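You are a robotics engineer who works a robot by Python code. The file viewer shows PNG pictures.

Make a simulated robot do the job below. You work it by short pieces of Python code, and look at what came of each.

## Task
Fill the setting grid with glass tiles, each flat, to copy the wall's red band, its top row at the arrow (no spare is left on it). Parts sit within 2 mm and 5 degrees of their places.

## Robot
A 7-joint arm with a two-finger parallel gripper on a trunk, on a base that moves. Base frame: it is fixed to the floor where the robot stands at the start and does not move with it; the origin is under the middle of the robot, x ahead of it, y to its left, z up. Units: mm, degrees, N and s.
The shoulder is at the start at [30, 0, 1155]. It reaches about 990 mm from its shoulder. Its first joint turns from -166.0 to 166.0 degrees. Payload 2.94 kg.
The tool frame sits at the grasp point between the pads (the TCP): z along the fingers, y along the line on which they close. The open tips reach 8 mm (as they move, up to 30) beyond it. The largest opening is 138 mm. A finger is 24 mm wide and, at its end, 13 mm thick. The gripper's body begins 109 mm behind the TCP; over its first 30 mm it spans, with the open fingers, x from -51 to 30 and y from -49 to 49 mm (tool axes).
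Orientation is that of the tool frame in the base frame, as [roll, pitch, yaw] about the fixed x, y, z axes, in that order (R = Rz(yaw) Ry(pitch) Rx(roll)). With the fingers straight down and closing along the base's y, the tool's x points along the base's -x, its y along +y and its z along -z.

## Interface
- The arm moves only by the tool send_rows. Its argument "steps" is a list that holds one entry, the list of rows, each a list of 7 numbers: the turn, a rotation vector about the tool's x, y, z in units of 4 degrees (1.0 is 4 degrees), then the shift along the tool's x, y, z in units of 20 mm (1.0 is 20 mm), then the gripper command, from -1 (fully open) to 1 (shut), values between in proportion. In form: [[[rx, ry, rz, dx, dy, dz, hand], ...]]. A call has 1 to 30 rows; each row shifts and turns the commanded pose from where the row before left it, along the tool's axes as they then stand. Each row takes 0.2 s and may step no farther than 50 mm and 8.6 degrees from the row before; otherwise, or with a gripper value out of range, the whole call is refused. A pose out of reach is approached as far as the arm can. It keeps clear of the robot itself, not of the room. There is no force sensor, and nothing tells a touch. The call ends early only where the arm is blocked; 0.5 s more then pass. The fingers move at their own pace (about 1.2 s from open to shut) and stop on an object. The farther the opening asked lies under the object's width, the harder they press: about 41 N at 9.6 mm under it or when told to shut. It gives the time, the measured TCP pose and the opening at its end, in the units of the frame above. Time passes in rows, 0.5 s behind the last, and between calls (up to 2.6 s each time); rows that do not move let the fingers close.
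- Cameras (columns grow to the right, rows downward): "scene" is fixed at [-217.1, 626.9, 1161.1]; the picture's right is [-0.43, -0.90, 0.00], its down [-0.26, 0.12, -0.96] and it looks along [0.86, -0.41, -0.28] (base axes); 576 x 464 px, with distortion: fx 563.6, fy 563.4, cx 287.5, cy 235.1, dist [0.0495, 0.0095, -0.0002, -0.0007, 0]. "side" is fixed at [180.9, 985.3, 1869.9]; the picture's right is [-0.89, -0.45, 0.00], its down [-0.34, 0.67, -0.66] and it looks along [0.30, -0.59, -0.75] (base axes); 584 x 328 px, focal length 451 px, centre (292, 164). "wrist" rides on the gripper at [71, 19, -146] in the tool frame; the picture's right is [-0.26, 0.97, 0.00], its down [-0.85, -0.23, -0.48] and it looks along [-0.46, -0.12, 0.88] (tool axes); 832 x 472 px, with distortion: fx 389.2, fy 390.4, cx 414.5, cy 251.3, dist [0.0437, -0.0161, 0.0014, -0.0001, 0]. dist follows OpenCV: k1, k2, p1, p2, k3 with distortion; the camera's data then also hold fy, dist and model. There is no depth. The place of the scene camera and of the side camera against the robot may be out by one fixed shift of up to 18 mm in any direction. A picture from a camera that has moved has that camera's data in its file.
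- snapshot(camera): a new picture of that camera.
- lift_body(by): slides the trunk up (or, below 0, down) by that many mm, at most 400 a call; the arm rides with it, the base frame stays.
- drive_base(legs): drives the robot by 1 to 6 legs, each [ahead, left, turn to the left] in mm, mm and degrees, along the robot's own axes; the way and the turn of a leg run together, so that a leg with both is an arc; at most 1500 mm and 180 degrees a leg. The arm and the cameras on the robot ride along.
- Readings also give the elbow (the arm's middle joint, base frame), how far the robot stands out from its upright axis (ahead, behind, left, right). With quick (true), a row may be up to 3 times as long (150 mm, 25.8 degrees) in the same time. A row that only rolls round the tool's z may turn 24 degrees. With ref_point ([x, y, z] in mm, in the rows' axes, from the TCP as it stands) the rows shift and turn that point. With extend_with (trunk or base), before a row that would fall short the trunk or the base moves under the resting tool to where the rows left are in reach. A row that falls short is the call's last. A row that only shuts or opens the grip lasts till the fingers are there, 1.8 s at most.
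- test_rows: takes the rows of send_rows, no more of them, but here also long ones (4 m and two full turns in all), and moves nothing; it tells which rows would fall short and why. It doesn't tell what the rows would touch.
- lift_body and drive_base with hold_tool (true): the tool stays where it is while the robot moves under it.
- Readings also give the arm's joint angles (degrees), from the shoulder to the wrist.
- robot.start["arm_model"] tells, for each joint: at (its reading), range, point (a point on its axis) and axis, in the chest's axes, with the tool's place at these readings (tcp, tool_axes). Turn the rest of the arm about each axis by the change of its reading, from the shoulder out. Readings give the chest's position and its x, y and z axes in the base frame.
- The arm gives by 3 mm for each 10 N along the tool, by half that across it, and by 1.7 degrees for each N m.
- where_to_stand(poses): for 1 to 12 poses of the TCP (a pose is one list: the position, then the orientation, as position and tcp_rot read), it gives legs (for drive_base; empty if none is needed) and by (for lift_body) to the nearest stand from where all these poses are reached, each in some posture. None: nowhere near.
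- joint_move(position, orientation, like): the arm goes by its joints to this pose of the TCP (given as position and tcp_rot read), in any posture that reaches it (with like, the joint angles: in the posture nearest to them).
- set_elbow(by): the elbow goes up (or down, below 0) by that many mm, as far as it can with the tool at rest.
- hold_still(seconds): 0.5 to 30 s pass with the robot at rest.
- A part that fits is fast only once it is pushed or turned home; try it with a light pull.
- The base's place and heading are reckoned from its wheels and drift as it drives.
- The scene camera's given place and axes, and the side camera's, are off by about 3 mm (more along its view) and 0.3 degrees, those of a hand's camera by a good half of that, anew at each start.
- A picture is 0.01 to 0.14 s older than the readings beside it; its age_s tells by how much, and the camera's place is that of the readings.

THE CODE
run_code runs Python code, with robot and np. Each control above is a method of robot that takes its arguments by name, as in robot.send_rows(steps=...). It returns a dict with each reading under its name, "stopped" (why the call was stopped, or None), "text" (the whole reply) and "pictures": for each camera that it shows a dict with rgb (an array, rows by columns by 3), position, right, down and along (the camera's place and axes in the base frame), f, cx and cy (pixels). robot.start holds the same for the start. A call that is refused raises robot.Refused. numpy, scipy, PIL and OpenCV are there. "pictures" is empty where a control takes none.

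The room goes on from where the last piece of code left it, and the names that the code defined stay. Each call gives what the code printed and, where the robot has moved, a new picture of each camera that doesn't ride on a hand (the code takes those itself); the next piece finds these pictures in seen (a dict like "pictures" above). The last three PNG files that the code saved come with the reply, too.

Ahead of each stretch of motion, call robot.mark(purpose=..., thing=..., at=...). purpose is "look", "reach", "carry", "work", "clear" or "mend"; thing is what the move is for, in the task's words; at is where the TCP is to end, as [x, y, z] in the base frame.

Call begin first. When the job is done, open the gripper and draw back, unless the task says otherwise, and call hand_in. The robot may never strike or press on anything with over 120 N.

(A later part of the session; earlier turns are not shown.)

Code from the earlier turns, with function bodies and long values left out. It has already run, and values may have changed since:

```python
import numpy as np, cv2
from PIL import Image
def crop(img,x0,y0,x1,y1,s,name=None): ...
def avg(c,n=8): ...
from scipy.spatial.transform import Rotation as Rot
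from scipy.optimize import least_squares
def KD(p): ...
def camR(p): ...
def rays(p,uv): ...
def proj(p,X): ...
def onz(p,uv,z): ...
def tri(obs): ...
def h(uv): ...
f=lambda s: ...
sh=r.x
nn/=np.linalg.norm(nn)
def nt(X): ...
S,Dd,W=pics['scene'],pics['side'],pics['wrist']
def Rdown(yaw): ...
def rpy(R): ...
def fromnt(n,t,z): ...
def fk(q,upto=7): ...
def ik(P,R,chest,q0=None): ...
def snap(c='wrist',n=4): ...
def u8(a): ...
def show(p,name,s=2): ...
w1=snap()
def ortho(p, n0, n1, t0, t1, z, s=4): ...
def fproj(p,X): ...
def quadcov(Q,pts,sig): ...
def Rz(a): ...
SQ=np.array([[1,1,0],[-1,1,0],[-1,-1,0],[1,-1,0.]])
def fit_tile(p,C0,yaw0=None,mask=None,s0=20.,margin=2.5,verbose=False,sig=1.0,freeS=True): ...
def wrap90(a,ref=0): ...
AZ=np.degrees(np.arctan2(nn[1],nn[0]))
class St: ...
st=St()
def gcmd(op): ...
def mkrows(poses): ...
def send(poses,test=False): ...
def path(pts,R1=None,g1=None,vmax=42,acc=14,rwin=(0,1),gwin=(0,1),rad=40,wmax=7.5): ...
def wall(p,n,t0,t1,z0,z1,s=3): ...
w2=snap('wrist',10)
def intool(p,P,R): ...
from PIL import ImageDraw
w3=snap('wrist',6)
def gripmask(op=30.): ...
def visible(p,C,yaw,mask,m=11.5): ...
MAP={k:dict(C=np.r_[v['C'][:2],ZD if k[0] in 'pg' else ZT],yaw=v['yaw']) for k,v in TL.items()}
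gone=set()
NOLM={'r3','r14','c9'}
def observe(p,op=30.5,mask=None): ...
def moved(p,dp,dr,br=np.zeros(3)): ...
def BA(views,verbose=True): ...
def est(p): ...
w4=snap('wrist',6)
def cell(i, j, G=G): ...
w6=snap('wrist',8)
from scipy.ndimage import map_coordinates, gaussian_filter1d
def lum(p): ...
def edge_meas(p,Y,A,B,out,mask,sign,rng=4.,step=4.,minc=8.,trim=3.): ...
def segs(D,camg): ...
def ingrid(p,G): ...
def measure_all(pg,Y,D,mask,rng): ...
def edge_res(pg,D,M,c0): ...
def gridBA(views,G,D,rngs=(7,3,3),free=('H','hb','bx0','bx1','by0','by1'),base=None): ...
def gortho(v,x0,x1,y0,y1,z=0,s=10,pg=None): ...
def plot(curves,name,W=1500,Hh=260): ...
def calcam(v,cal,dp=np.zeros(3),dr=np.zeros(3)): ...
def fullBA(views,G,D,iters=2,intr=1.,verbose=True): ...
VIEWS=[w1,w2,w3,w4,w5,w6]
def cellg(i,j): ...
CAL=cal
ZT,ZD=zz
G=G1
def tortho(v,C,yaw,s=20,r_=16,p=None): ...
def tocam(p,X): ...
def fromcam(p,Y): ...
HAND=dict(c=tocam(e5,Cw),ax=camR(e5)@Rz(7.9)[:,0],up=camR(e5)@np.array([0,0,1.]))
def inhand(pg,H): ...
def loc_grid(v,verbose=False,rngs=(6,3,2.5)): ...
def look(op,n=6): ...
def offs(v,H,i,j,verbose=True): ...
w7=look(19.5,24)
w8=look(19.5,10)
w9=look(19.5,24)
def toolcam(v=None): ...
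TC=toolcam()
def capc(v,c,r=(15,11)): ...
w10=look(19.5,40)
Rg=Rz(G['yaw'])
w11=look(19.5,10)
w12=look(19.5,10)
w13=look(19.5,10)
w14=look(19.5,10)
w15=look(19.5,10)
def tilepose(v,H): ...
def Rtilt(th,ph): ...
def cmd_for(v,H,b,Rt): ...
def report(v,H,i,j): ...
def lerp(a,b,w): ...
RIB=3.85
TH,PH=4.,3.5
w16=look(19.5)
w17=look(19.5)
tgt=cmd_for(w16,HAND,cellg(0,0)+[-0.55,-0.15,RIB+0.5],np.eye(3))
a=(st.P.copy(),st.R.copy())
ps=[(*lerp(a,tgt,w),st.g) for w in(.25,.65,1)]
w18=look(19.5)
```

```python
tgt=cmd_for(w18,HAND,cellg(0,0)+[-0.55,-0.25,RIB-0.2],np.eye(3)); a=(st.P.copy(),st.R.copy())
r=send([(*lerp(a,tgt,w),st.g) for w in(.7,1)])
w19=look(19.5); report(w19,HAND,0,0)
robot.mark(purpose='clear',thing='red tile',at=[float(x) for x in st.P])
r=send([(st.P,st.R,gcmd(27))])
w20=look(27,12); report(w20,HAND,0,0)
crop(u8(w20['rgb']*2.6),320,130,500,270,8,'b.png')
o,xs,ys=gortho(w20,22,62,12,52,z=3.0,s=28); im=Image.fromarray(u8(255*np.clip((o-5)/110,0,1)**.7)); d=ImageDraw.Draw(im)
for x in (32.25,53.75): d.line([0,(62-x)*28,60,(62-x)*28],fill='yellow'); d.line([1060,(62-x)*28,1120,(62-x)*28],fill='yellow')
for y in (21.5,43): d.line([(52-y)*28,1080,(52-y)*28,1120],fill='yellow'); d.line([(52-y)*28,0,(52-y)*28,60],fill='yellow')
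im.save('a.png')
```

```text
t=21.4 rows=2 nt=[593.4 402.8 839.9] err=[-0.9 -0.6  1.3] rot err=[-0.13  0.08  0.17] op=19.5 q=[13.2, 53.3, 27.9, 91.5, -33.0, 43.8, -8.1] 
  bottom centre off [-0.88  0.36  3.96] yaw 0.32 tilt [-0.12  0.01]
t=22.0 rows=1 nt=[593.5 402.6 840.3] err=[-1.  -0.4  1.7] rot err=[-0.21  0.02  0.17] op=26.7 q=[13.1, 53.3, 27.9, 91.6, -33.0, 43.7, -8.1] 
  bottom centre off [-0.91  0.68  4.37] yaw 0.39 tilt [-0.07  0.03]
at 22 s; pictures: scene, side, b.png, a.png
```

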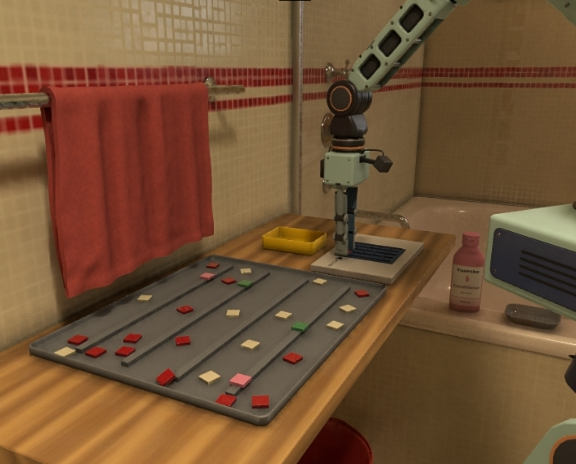

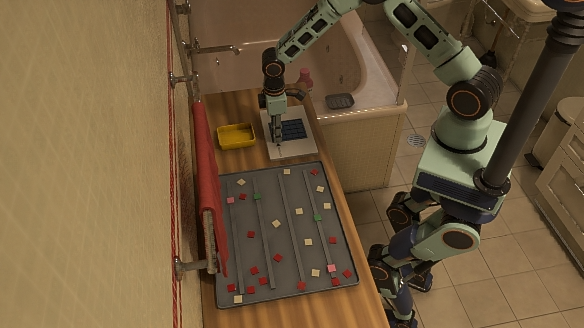

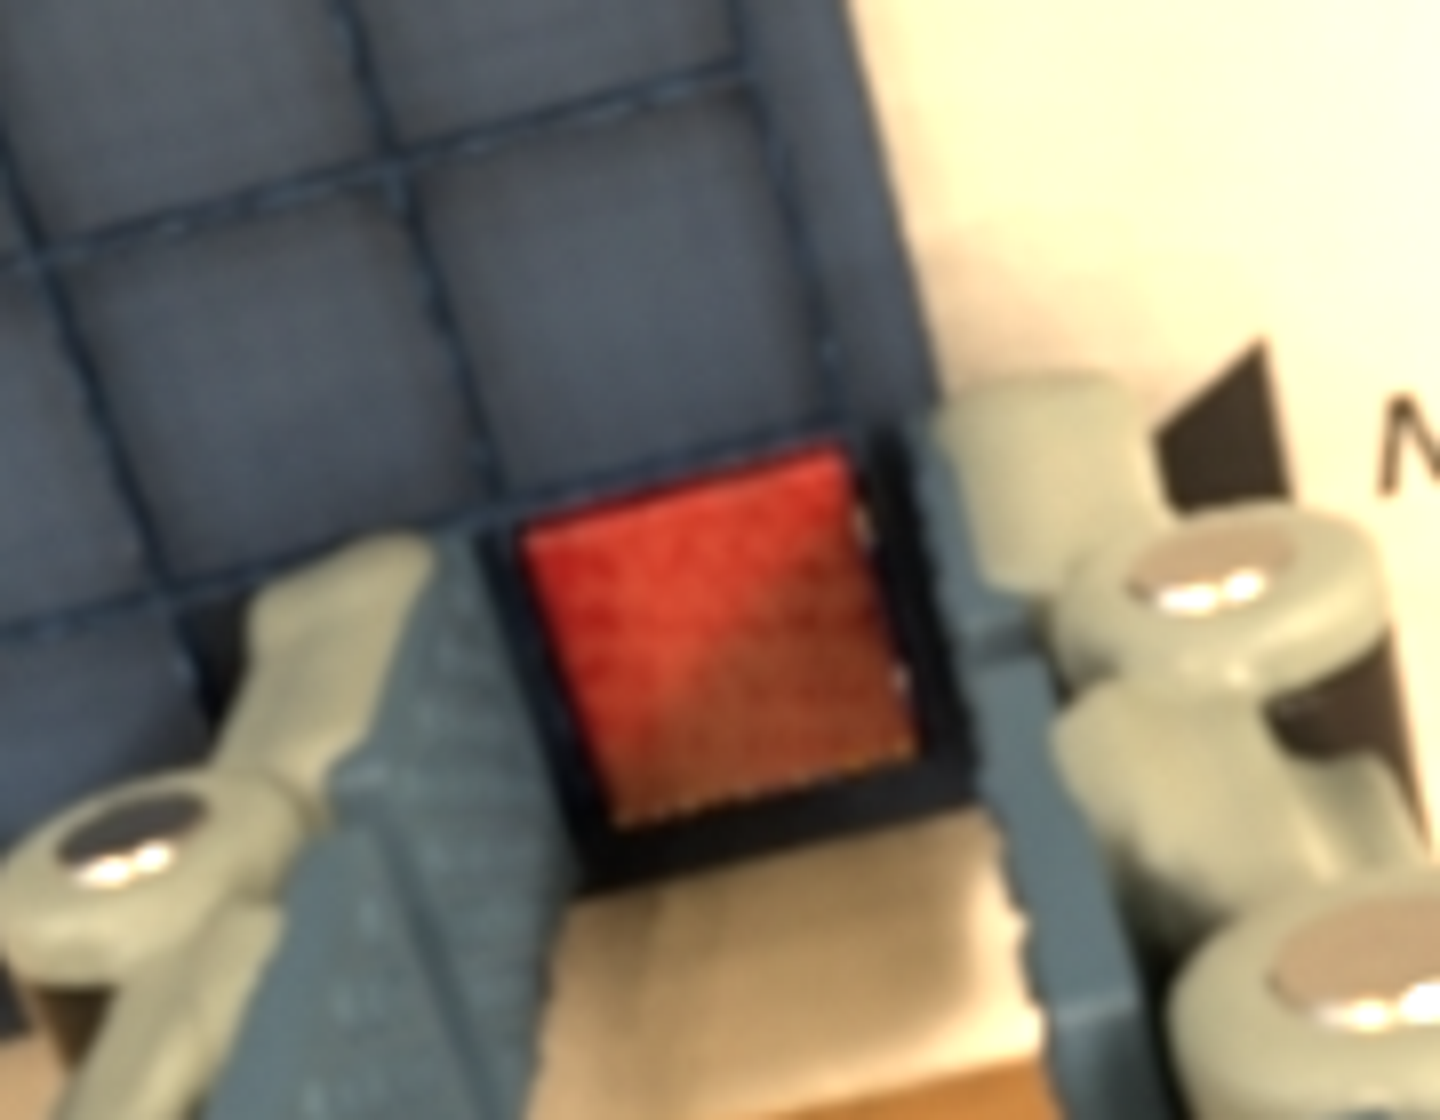

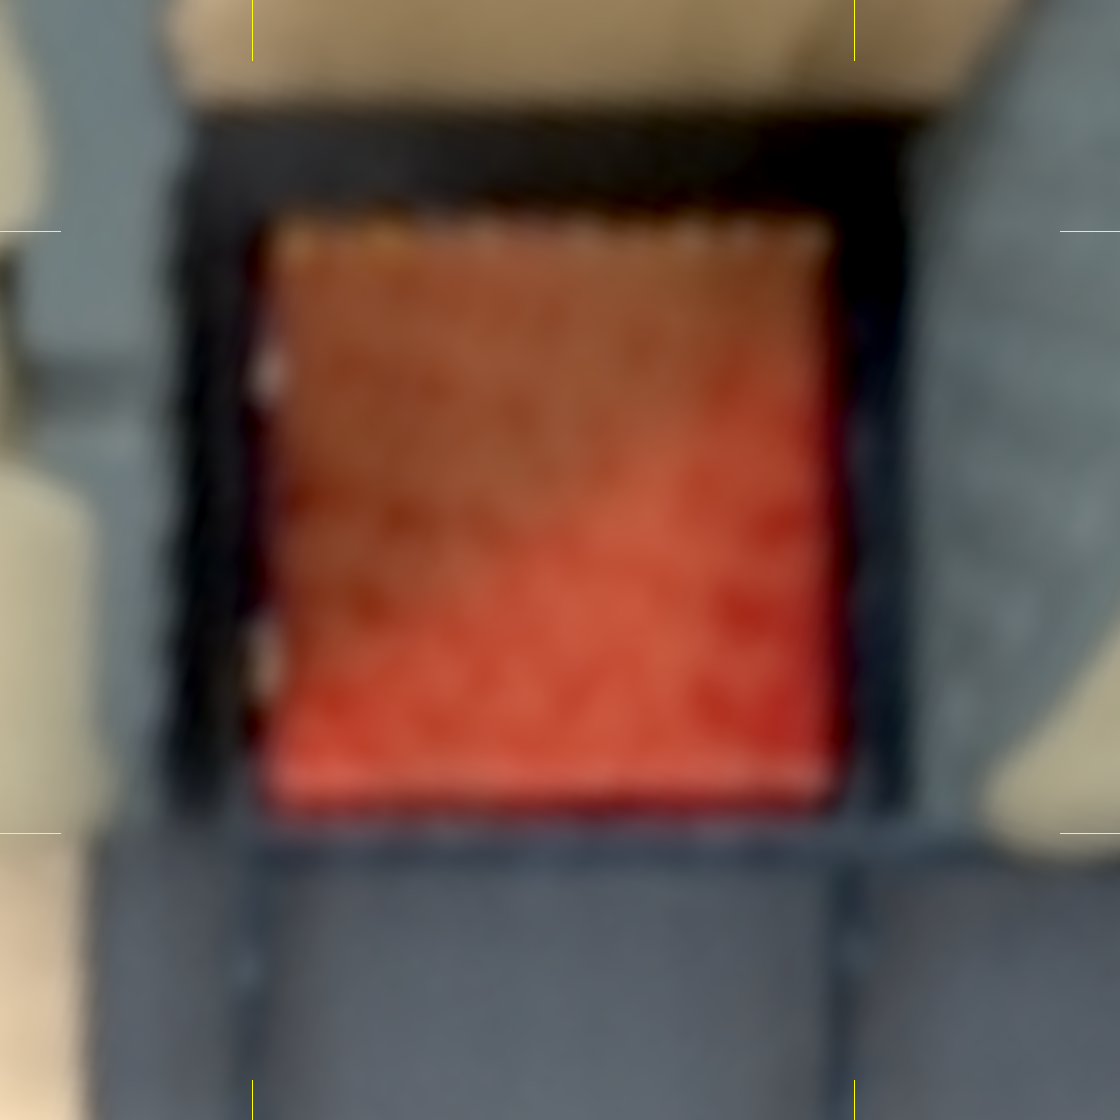

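```python
a=ortho(est(w1),740,900,-180,320,868,3); b=ortho(est(w2),740,900,-180,320,868,3); c=ortho(est(w3),740,900,-180,320,868,3)
im=Image.fromarray(u8(np.vstack([a[:,:],b])*1.6)); d=ImageDraw.Draw(im)
for k in range(2):
    for n_ in(800,820,840): d.line([0,k*480+(900-n_)*3,1500,k*480+(900-n_)*3],fill='yellow'); d.text((5,k*480+(900-n_)*3),str(n_),fill='white')
im.save('a.png')
sdv=dict(Dd); sdv['position']=Dd['position']+sh+[4.8,.7,0]; sdv['rgb']=avg('side',10)
im=crop(u8(sdv['rgb']*1.5),165,90,265,310,6); d=ImageDraw.Draw(im)
for n_,col in((800,'yellow'),(820,'cyan')):
    X=[fromnt(n_,t_,z_) for t_,z_ in[(-100,1130),(-100,868),(250,868),(250,1130),(-100,1130)]]
    d.line([tuple((u+.5-[165,90])*6) for u in fproj(sdv,X)],fill=col)
im.save('b.png')
im=Image.fromarray(u8(ortho(est(w1),450,860,-170,310,ZD-4,3)*1.5)); d=ImageDraw.Draw(im)
for n_ in range(460,860,20): d.line([0,(860-n_)*3,12,(860-n_)*3],fill='white'); d.text((14,(860-n_)*3-5),str(n_),fill='white')
for t_ in range(-160,310,20): d.line([(t_+170)*3,1218,(t_+170)*3,1230],fill='white'); d.text(((t_+170)*3-8,1205),str(t_),fill='white')
im.save('c.png')
```

```text
at 22 s; pictures: a.png, b.png, c.png
```

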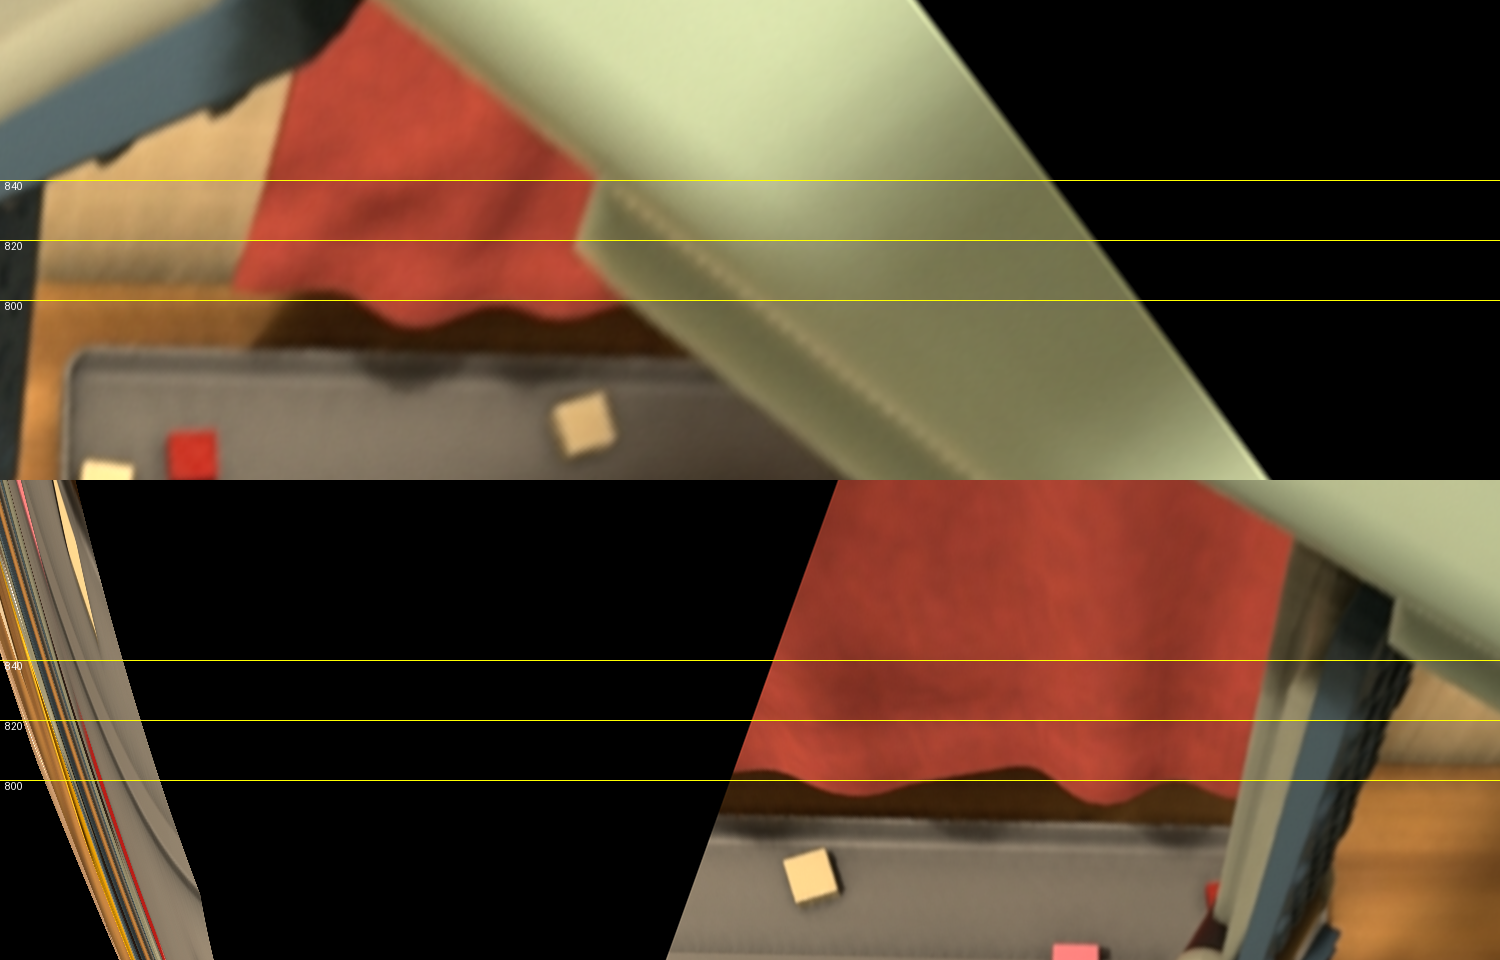

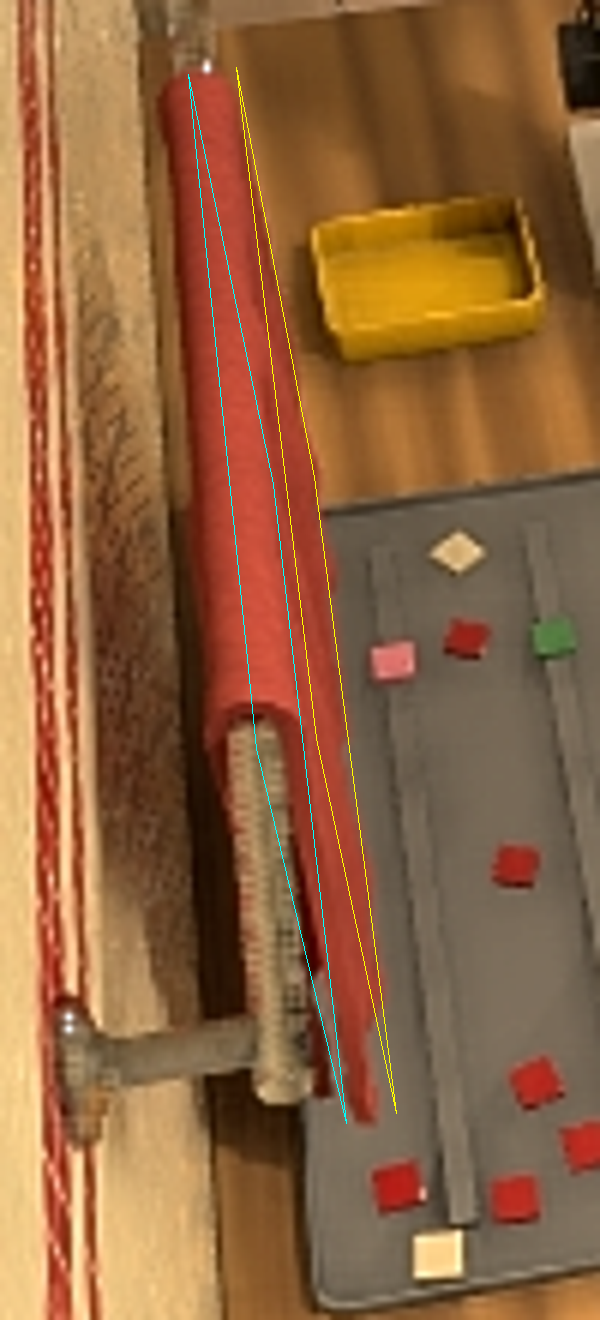

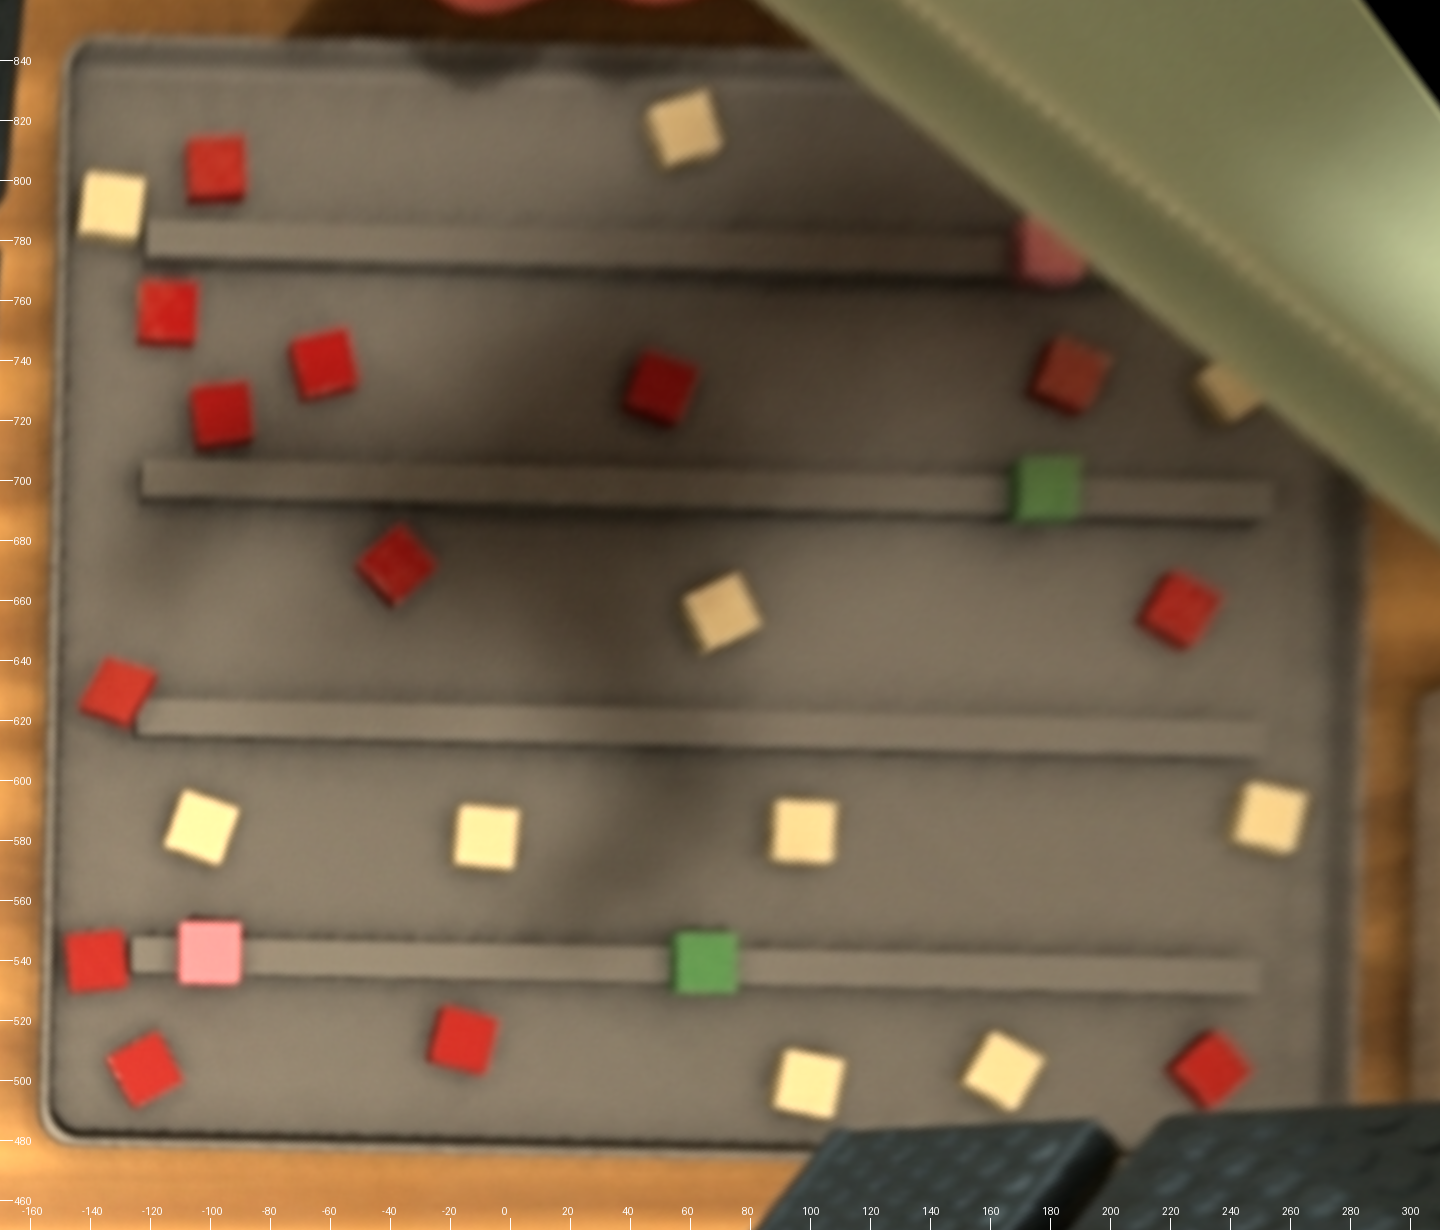

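```python
import time
# c9 from the oblique views
f_=fit_tile(est(w9),MAP['c9']['C'],None); print('c9',nt(f_['C']),wrap90(f_['yaw']-AZ),f_['s'],f_['rms']); MAP['c9']=dict(C=f_['C'],yaw=f_['yaw']); NOLM.discard('c9')
MAP['r14']['yaw']=AZ
for k in('r13','r11','c8','c10'):
    MAP[k]['yaw']=np.mean([wrap90(v['obs'][k]['yaw'],MAP[k]['yaw']) for v in VIEWS if k in v['obs']])
def P2(n,t): return fromnt(n,t,0)[:2]
def strip(a,b,w):
    a,b=P2(*a),P2(*b); e=(b-a)/np.linalg.norm(b-a); q=np.array([-e[1],e[0]])*w/2; return np.array([a+q,b+q,b-q,a-q])
OBS={'rib1':strip((542,-126),(535,251),12),'rib2':strip((621.5,-124.5),(614.3,253.5),12),'rib3':strip((701,-123),(694,255),12),'rib4':strip((781.5,-121.5),(774,256),12),
     'rimL':strip((470,-156),(850,-149),8),'rimN':strip((478.5,-160),(470,290),8),'rimR':strip((470,278.5),(850,285.5),8)}
def sqr(C,yaw,s=10.): return (C+(SQ*s)@Rz(yaw).T)[:,:2]
def pdist(A,B):
    sep=-1e9
    for Pq,Q in((A,B),(B,A)):
        c=Pq.mean(0)
        for i in range(len(Pq)):
            e=Pq[(i+1)%len(Pq)]-Pq[i]; nr=np.array([e[1],-e[0]])/np.linalg.norm(e)
            if (c-Pq[i])@nr>0: nr=-nr
            sep=max(sep,((Q-Pq[i])@nr).min())
    return sep
def fingers(C,yaw,op,dx,dy=0):  # dx: shift of the fingers away from the camera's look direction is negative
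    out=[]
    for sg in(1,-1):
        out.append((C+np.array([[dx+12,dy+sg*op/2,0],[dx-12,dy+sg*op/2,0],[dx-12,dy+sg*(op/2+13),0],[dx+12,dy+sg*(op/2+13),0]])@Rz(yaw).T)[:,:2])
    return out
def clear(k,psi,op,dx,dy=0,skip=()):
    C=MAP[k]['C']; F=fingers(C,AZ+psi,op,dx,dy); obs=dict(OBS); obs.update({q:sqr(v['C'],v['yaw']) for q,v in MAP.items() if q!=k and q not in gone and q not in skip})
    d={q:min(pdist(f,o) for f in F) for q,o in obs.items()}; q=min(d,key=d.get)
    body=C+np.array([[dx+x,dy+y,0] for x,y in[(51,41),(51,-41),(43,49),(43,-49),(-30,49),(-30,-49),(-95,0),(-95,40),(-60,42)]])@Rz(AZ+psi).T
    return round(d[q],1),q,round((body@nn).max(),1)
for k,v in MAP.items():
    if k[0] in'pg' or k in gone: continue
    p0=wrap90(v['yaw']-AZ); print(k,nt(v['C'])[:2],end=' ')
    for psi in(p0,p0-90*np.sign(p0)):
        best=max((-7,-4,0,4,7),key=lambda dx:min(clear(k,psi,28,dx)[0],5)-.1*abs(dx))
        print('|',round(psi,1),clear(k,psi,28,0),'best dx',best,clear(k,psi,28,best),end=' ')
    print()
```

```text
c9 [735.8 245.9 798.3] 34.95584401859881 19.730709588228837 5.816351530217983
r1 [ 504.1 -120.9] | 28.7 (-1.5, 'rimN', 568.5) best dx 4 (-0.9, 'rimL', 572.0) | -61.3 (-7.1, 'rimN', 567.7) best dx 7 (-3.6, 'rimN', 571.0) 
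r2 [ 540.9 -137.4] | 5.6 (-16.3, 'rib1', 595.7) best dx 7 (-10.6, 'rib1', 602.7) | -84.4 (-1.7, 'rimL', 593.9) best dx 4 (-0.8, 'r1', 594.3) 
r3 [ 630.1 -128.7] | -23.5 (-18.9, 'rib2', 693.2) best dx 7 (-12.4, 'rib2', 699.6) | 66.5 (-1.0, 'rimL', 692.2) best dx -4 (2.3, 'rib2', 690.6) 
r4 [514.  -13.7] | -14.5 (2.0, 'rib1', 573.6) best dx -4 (5.9, 'rib1', 569.7) | 75.5 (-9.1, 'rib1', 572.1) best dx -7 (-7.5, 'rib1', 570.4) 
r5 [673.8 -36. ] | 43.2 (-7.8, 'rib3', 739.0) best dx -7 (-2.8, 'rib3', 733.9) | -46.8 (-8.1, 'rib3', 739.0) best dx -7 (-3.2, 'rib3', 734.2) 
r6 [724.4 -95. ] | 6.3 (-0.8, 'r7', 779.6) best dx 0 (-0.8, 'r7', 779.6) | -83.7 (-10.4, 'rib3', 777.8) best dx 7 (-9.5, 'rib3', 778.6) 
r7 [741.5 -60.6] | 14.1 (-0.7, 'r6', 801.0) best dx 0 (-0.7, 'r6', 801.0) | -75.9 (3.6, 'rib4', 799.5) best dx -4 (4.6, 'rib4', 798.5) 
r8 [ 759.2 -113.3] | -3.3 (4.6, 'rib4', 812.5) best dx -4 (5.7, 'rimL', 808.5) | 86.7 (-11.2, 'rib4', 810.6) best dx 0 (-11.2, 'rib4', 810.6) 
r9 [807.9 -96.9] | 3.0 (-2.8, 'c7', 861.0) best dx 0 (-2.8, 'c7', 861.0) | -87.0 (-6.9, 'rib4', 859.1) best dx 0 (-6.9, 'rib4', 859.1) 
r10 [503.3 243.1] | 44.9 (0.7, 'rib1', 568.4) best dx 0 (0.7, 'rib1', 568.4) | -45.1 (-1.6, 'rib1', 568.4) best dx 0 (-1.6, 'rib1', 568.4) 
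r11 [733.8  52.6] | -19.0 (10.3, 'rib3', 795.3) best dx 0 (10.3, 'rib3', 795.3) | 71.0 (0.6, 'rib3', 794.1) best dx 7 (2.8, 'rib3', 796.4) 
r13 [737.8 190.9] | -23.8 (5.6, 'p2', 801.0) best dx 0 (5.6, 'p2', 801.0) | 66.2 (1.7, 'p2', 799.9) best dx -7 (4.3, 'rib3', 797.1) 
c1 [ 585.7 -101.7] | -19.3 (9.5, 'rib2', 647.4) best dx 0 (9.5, 'rib2', 647.4) | 70.7 (-0.1, 'rib2', 646.2) best dx -7 (2.1, 'rib2', 643.9) 
c2 [582.3  -6. ] | -5.3 (17.0, 'rib2', 636.9) best dx 0 (17.0, 'rib2', 636.9) | 84.7 (3.1, 'rib2', 635.1) best dx 0 (3.1, 'rib2', 635.1) 
c3 [584.2 100.9] | -3.0 (14.1, 'rib2', 637.3) best dx 0 (14.1, 'rib2', 637.3) | 87.0 (-0.4, 'rib2', 635.4) best dx 0 (-0.4, 'rib2', 635.4) 
c4 [498.  105.8] | -11.5 (3.8, 'rimN', 556.1) best dx 4 (7.7, 'rimN', 560.0) | 78.5 (-8.2, 'rimN', 554.6) best dx 7 (-7.0, 'rimN', 555.9) 
c5 [502.6 171.8] | -29.3 (3.0, 'rimN', 567.2) best dx 0 (3.0, 'rimN', 567.2) | 60.7 (-3.1, 'rimN', 566.4) best dx 0 (-3.1, 'rimN', 566.4) 
c6 [658.2  73.5] | 24.4 (10.7, 'rib3', 721.6) best dx 0 (10.7, 'rib3', 721.6) | -65.6 (3.7, 'rib3', 720.6) best dx 0 (3.7, 'rib3', 720.6) 
c7 [ 795.3 -132.1] | -7.3 (-9.3, 'rimL', 851.1) best dx 0 (-9.3, 'rimL', 851.1) | 82.7 (-1.0, 'rimL', 849.3) best dx 0 (-1.0, 'rimL', 849.3) 
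c8 [589.2 258. ] | -12.5 (-10.1, 'rimR', 647.8) best dx -7 (-8.7, 'rimR', 641.0) | 77.5 (-3.4, 'rib2', 646.3) best dx -4 (-2.3, 'rimR', 645.5) 
c9 [735.8 245.9] | 35.0 (4.6, 'rimR', 801.1) best dx 0 (4.6, 'rimR', 801.1) | -55.0 (3.5, 'rib4', 800.6) best dx -4 (4.3, 'rib3', 798.3) 
r14 [808.8 247.8] | 0.0 (5.7, 'rimR', 859.8) best dx 0 (5.7, 'rimR', 859.8) | 0.0 (5.7, 'rimR', 859.8) best dx 0 (5.7, 'rimR', 859.8) 
c10 [820.7  60.6] | 17.0 (17.0, 'rib4', 881.5) best dx 0 (17.0, 'rib4', 881.5) | -73.0 (7.4, 'rib4', 880.1) best dx 0 (7.4, 'rib4', 880.1)
at 22 s; pictures: none, as the robot has not moved
```

```python
QT=np.array([0,0.9,25.8])
def Rgrip(yaw,eps=0.): return Rz(yaw)@Rot.from_euler('y',-eps,degrees=True).as_matrix()@Rdown(0)
def grip_target(k,psi,dx,dy,dz):
    return MAP[k]['C']+Rz(AZ+psi)@np.array([dx,dy,0])+[0,0,dz]
for dx in(-2,-4,-6): print(dx,clear('r13',-23.8,28,dx))
k='r13'; psi=-23.8; R1=Rgrip(AZ+psi,3); Pq=grip_target(k,psi,-3,0,0.4); Pf=Pq-R1@QT
robot.mark(purpose='reach',thing='red tile',at=[float(x) for x in Pf])
P=st.P; Ph=Pf+[0,0,9]
ps=path([P+[0,0,28],np.r_[Ph[:2],868],Ph],R1,gcmd(28),rwin=(.15,.85),gwin=(.3,.5),rad=22,vmax=40,acc=11)
print(send(ps,test=True)['text']); r=send(ps)
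h1=look(28,16); show(h1,'a.png'); observe(h1,28); h1['grid']=True
print(h1['obs'].keys())
```

```text
-2 (7.4, 'p2', 799.1)
-4 (9.3, 'p2', 797.3)
-6 (9.5, 'rib3', 795.5)
every row is in reach
t=24.8 rows=12 nt=[732.3 189.2 834.2] err=[-1.4 -0.1  0.7] rot err=[-0.   -0.    0.32] op=28.1 q=[-18.3, 58.0, 21.4, 79.1, -27.1, 45.2, 34.2] 
dict_keys(['g2', 'c10'])
at 25 s; pictures: scene, side, a.png
```

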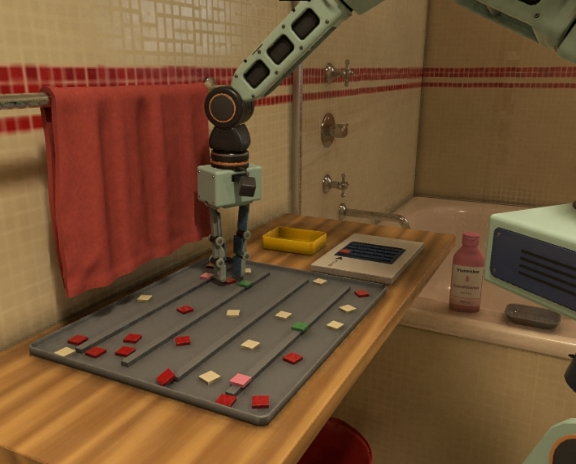

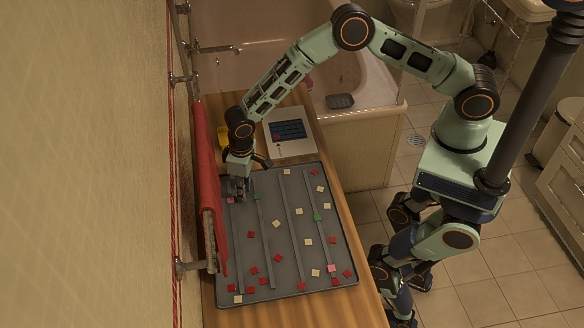

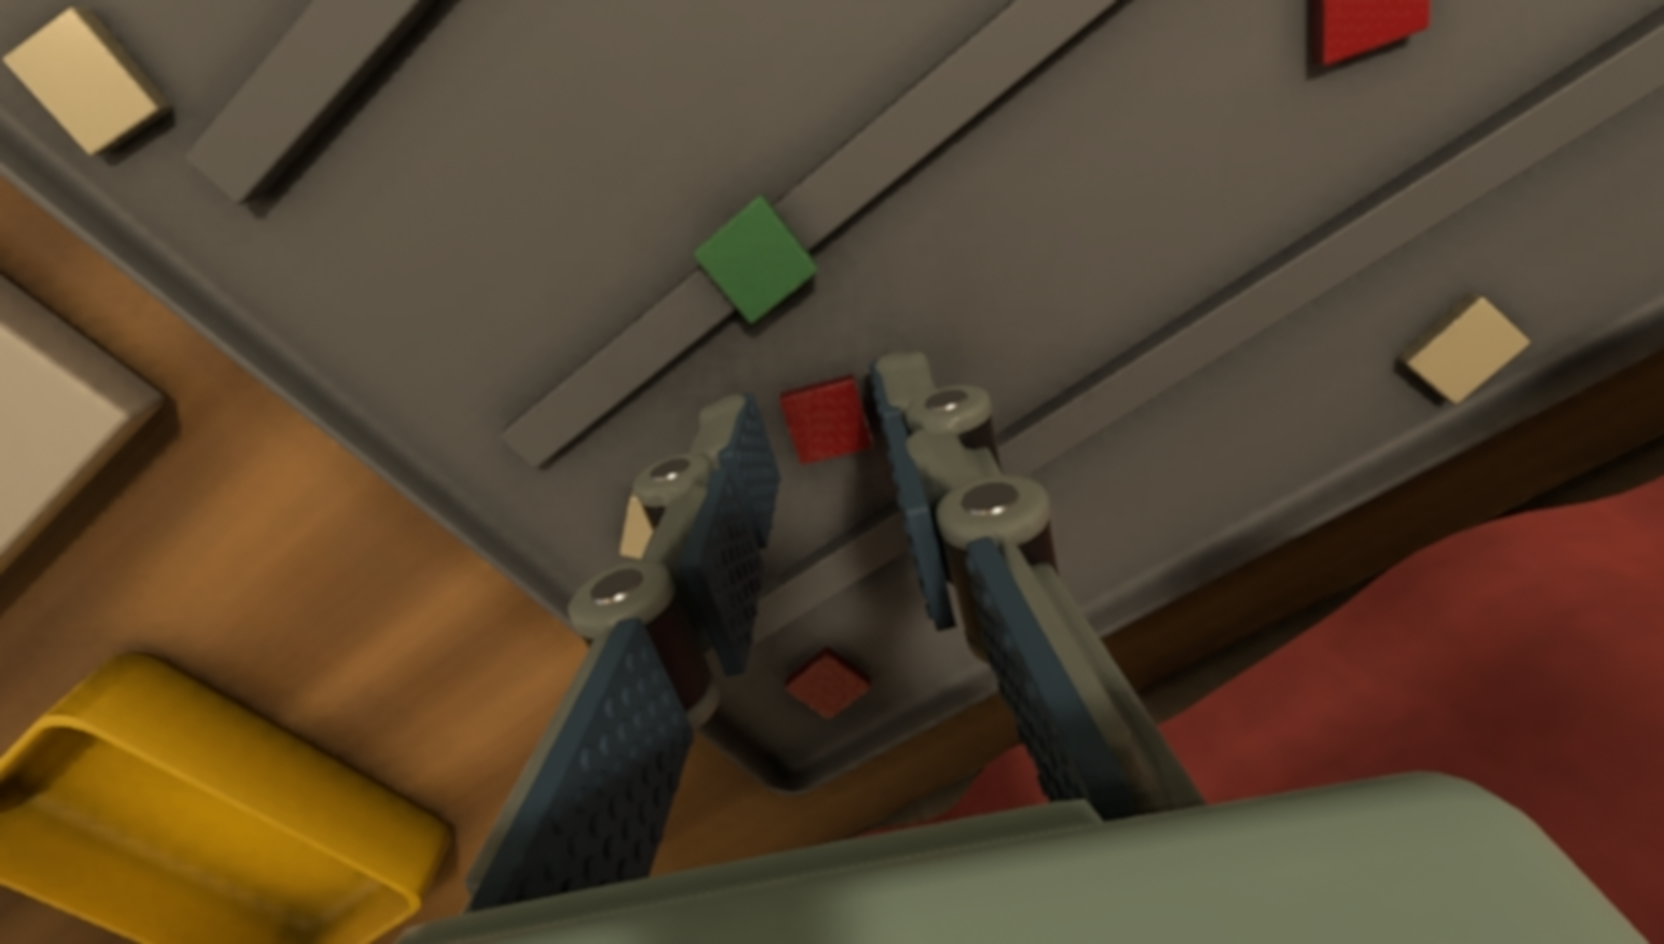

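```python
s3=snap('scene',30); d3=snap('side',30)
crop(u8(s3['rgb']*2),325,232,415,272,16,'a.png'); crop(u8(d3['rgb']*2),262,112,314,150,24,'b.png')
_vis=visible
def visible(p,C,yaw,mask,m=10.3): return _vis(p,C,yaw,mask,m)
f_=fit_tile(calcam(h1,CAL)|{'rgb':h1['rgb']},MAP['r14']['C'],None,mask=h1['mask']); print('r14',nt(f_['C']),wrap90(f_['yaw']-AZ),f_['s'],f_['rms']); MAP['r14']=dict(C=f_['C'],yaw=f_['yaw']); NOLM.discard('r14')
crop(u8(h1['rgb']*1.6),320,130,500,270,8,'c.png')
```

```text
r14 [807.9 246.9 798.3] 6.9348958046208224 19.719437536552952 3.4245832171919943
at 25 s; pictures: a.png, b.png, c.png
```

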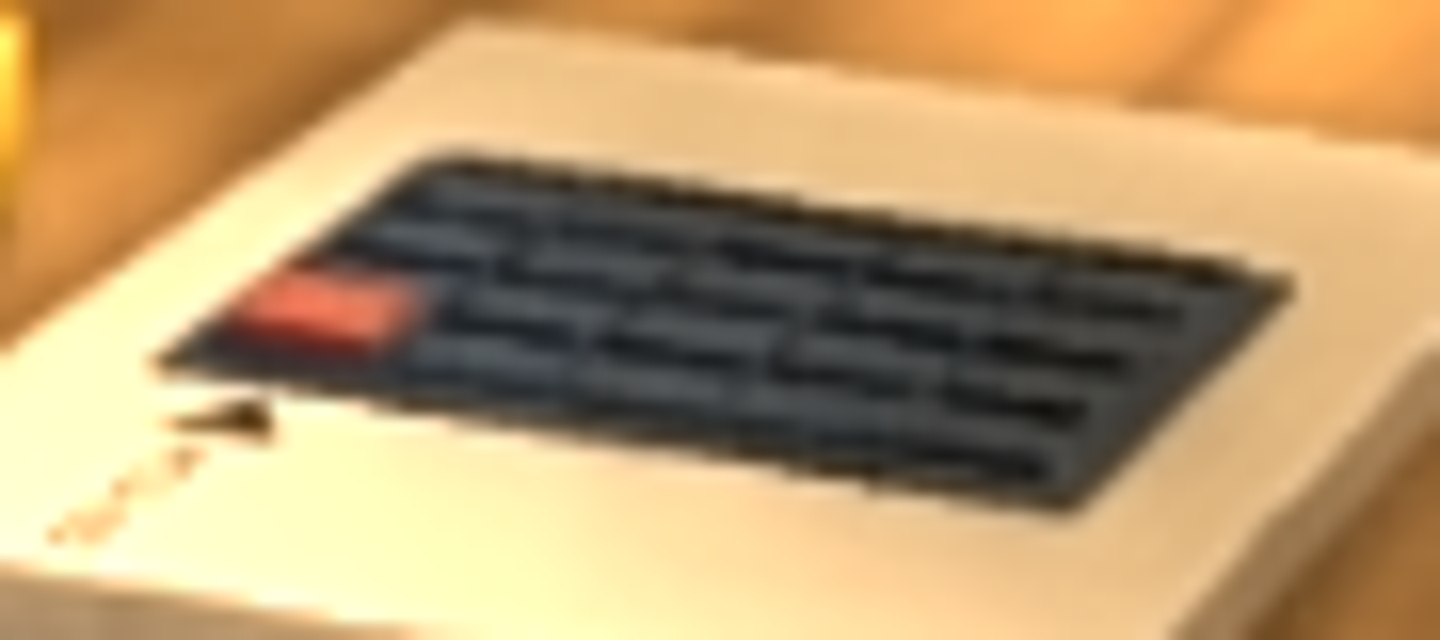

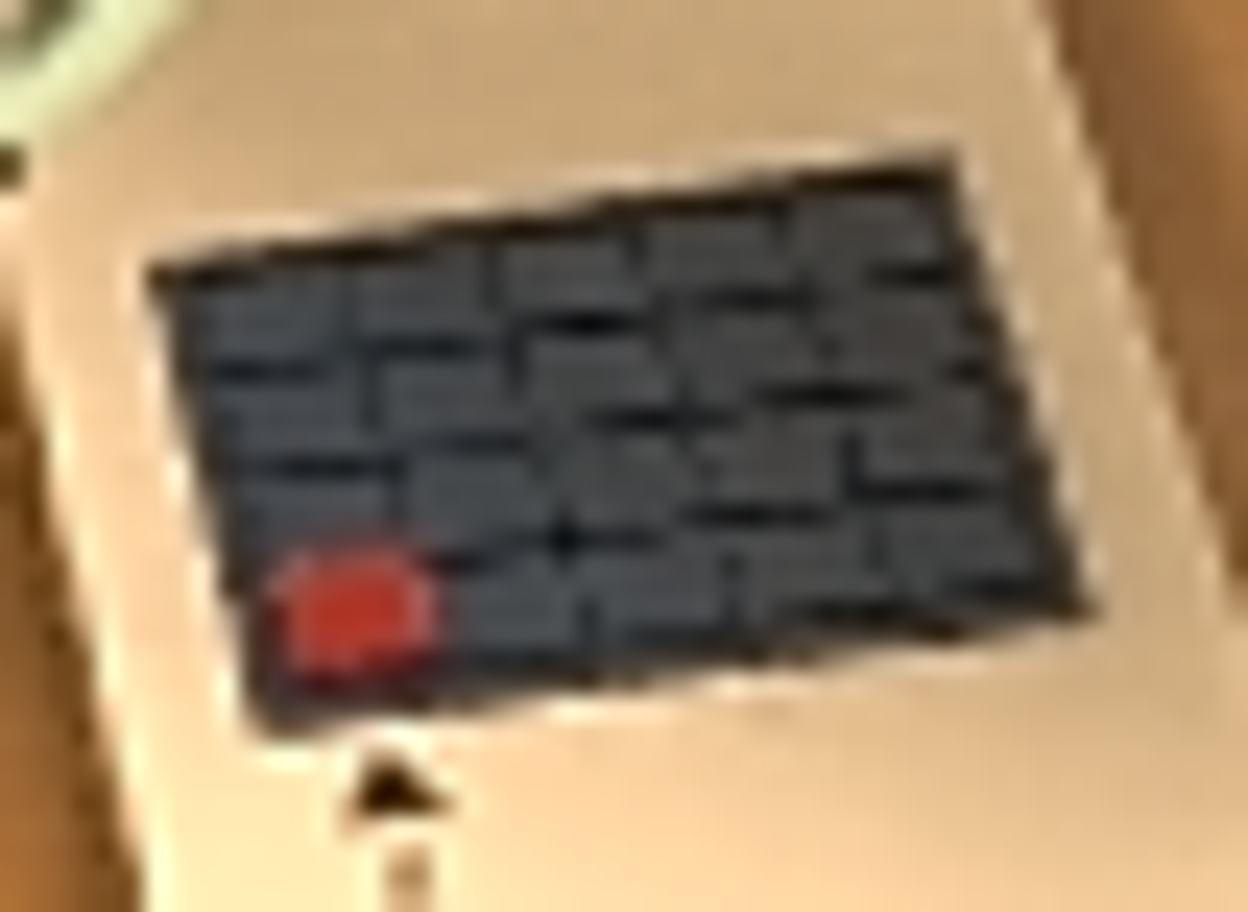

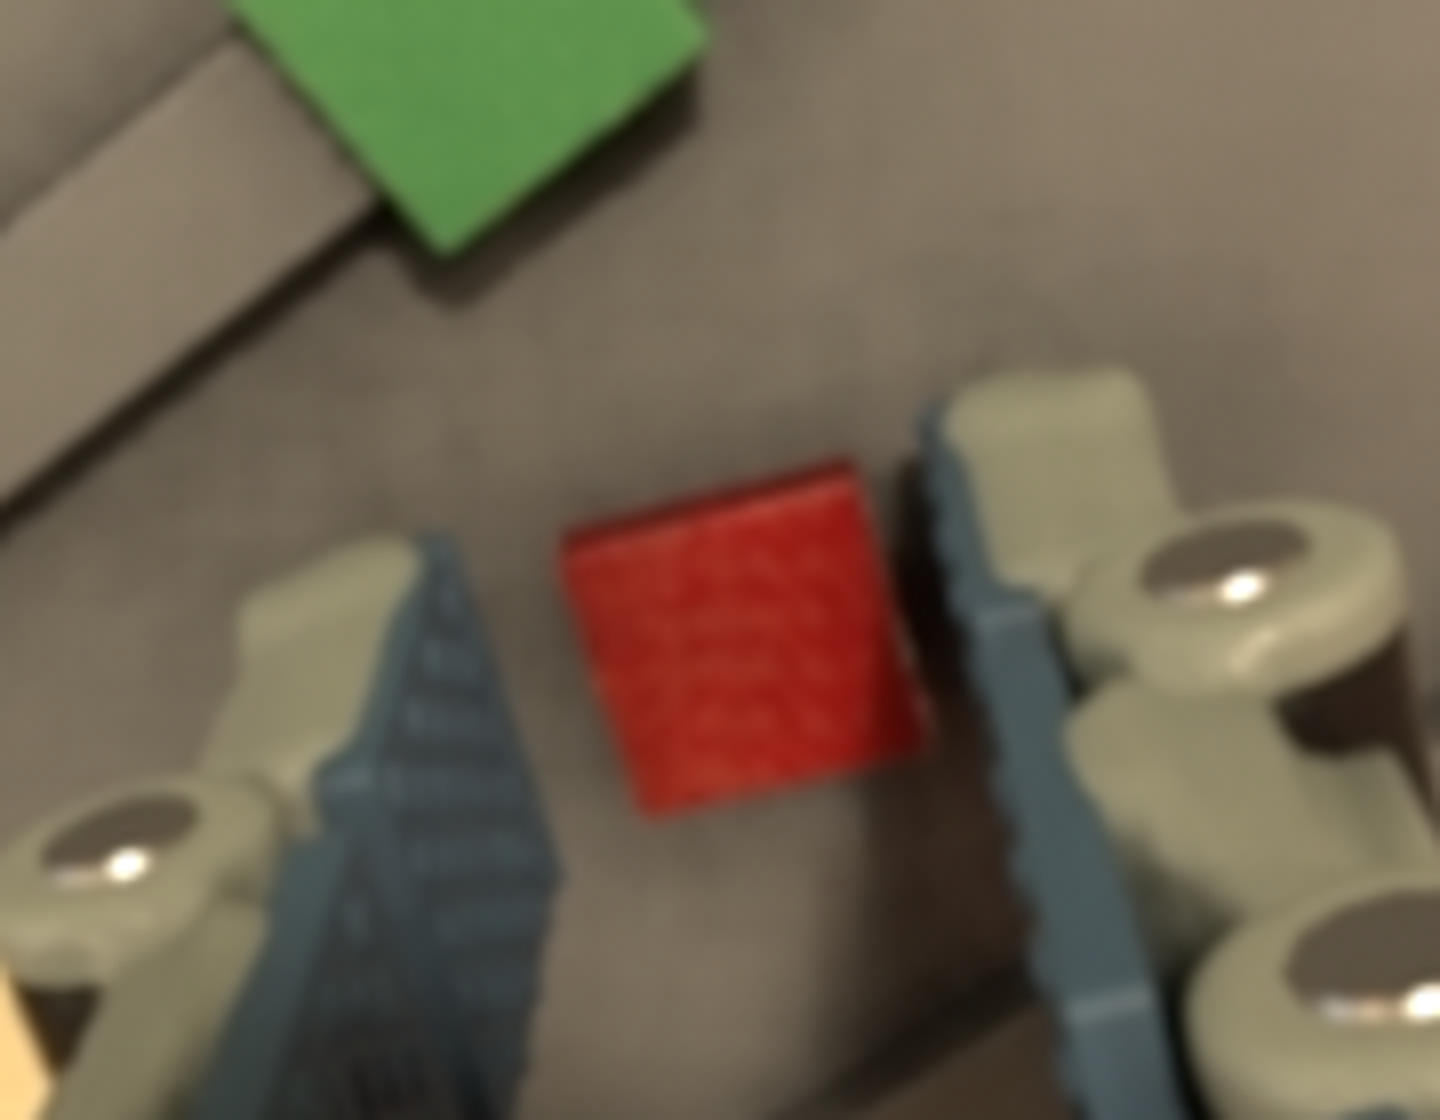

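```python
CAMT=np.array([69.3,21.0,-147.25])
def loc_tray(v,op,verbose=True):
    Pc,Rc=v['cmd']; pc=Pc+Rc@CAMT
    q=calcam(v,CAL); q['position']=(q['position']+pc)/2; q['rgb']=v['rgb']
    obs=observe(q,op,v['mask']); v['obs']=obs; ks=list(obs); uv=np.array([obs[k]['uv'] for k in ks]); Lm=np.array([MAP[k]['C'] for k in ks])
    def f(x):
        c=calcam(v,CAL,x[:3],x[3:]); out=[x[:3]/.8,x[3:]/.1,(c['position']-pc)/np.array([1.,1.,.5])]
        if ks: out.append((fproj(c,Lm)-uv).ravel()/0.6)
        return np.concatenate(out)
    r=least_squares(f,np.zeros(6),loss='soft_l1',f_scale=1.5); x=r.x; v['d']=x; v['est']=calcam(v,CAL,x[:3],x[3:])
    if verbose: print('  tray fit: d',x.round(2),'cam-cmd',(v['est']['position']-pc).round(2),{k:e.round(1).tolist() for k,e in zip(ks,fproj(v['est'],Lm)-uv)} if ks else '')
    return v['est']
def edge_yaw(p,C,yaw,red,mask,sides=(0,1,2,3)):
    img=p['rgb'].astype(float); ch=(img[...,0]-1.25*img[...,1]) if red else img.mean(2); Ry=Rz(yaw); out=[]
    for i in sides:
        nr=Rz(yaw+90*i)[:,0]; tg=Rz(yaw+90*i)[:,1]; ss=np.arange(-7,7.1,1.); ds=np.arange(7.,13.5,.1)
        X=C+ss[:,None,None]*tg+ds[None,:,None]*nr; uv=fproj(p,X.reshape(-1,3))
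        pr=map_coordinates(ch,[uv[:,1],uv[:,0]],order=3,mode='nearest').reshape(len(ss),len(ds))
        g=-gaussian_filter1d(pr,3,axis=1,order=1); k0=np.argmax(g.mean(0)[8:-8])+8; w=np.clip(g[:,max(k0-14,0):k0+15]-0.3*g.mean(0)[k0],0,None)+1e-9
        e=(w*ds[max(k0-14,0):k0+15]).sum(1)/w.sum(1); co=np.polyfit(ss,e,1); rs=np.std(e-np.polyval(co,ss))
        out.append((yaw-np.degrees(co[0]),rs,co[1]))
    out=np.array(out); w=1/(out[:,1]+.04)**2; m=np.median(out[:,0]); w=w/(1+((out[:,0]-m)/.7)**2)
    return (w*out[:,0]).sum()/w.sum(),out
def measure_tile(v,k):
    p=est(v); f_=fit_tile(p,MAP[k]['C'],MAP[k]['yaw'],mask=v['mask'],margin=1.5)
    y,o=edge_yaw(p,f_['C'],f_['yaw'],k[0]=='r',v['mask'])
    print(f"  {k}: moved {(f_['C']-MAP[k]['C'])[:2].round(2)} s {f_['s']:.2f} rms {f_['rms']:.1f} yaw map {wrap90(MAP[k]['yaw']-AZ):.2f} fit {wrap90(f_['yaw']-AZ):.2f} edges {wrap90(y-AZ):.2f}",wrap90(o[:,0]-AZ).round(1),o[:,1].round(2))
    return f_['C'],y
TCR=camR(TC)   # camera axes in the tool frame
def toolpose(c):  # pinch point and tool axes in the world from a camera pose
    return fromcam(c,HAND0['c']),camR(c).T@TCR
HAND0=dict(HAND)
def cmd_tool(v,Q,Rt):
    Q0,R0=toolpose(v['est']); Pc,Rc=v['cmd']; dR=Rt@R0.T; off=Rc@QT
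    return Pc+off+(Q-Q0)-dR@off,dR@Rc
for v in(w3,w4): measure_tile(v,'r12')
loc_tray(h1,28); C,y=measure_tile(h1,'r13'); Q0,R0=toolpose(h1['est']); print('tool now',(Rz(y).T@(Q0-C)).round(2),np.degrees(Rot.from_matrix(R0@Rgrip(wrap90(y,AZ+psi),3).T).as_rotvec()).round(2))
```

```text
r12: moved [ 0.05 -0.01] s 19.24 rms 5.0 yaw map -30.57 fit -29.98 edges -30.19 [-30.3 -30.2 -29.8 -30.2] [0.02 0.03 0.08 0.04]
  r12: moved [ 0.06 -0.  ] s 19.31 rms 5.2 yaw map -30.57 fit -29.83 edges -30.13 [-30.1 -29.9 -30.3 -30.4] [0.03 0.03 0.06 0.04]
  skip r13 22.3 7.8
  tray fit: d [ 0.78  0.22 -0.1  -0.03  0.05 -0.05] cam-cmd [-1.28 -0.87 -0.58] {'g2': [0.1, -0.0], 'r14': [0.0, -0.5], 'c10': [-0.2, 0.2]}
  r13: moved [-0.43 -2.46] s 21.79 rms 7.4 yaw map -23.80 fit -26.42 edges -24.81 [-24.3 -24.8 -24.3 -25.4] [0.05 0.16 0.08 0.01]
tool now [-3.6   2.13  8.74] [-0.02  0.14  1.2 ]
at 25 s; pictures: none, as the robot has not moved
```

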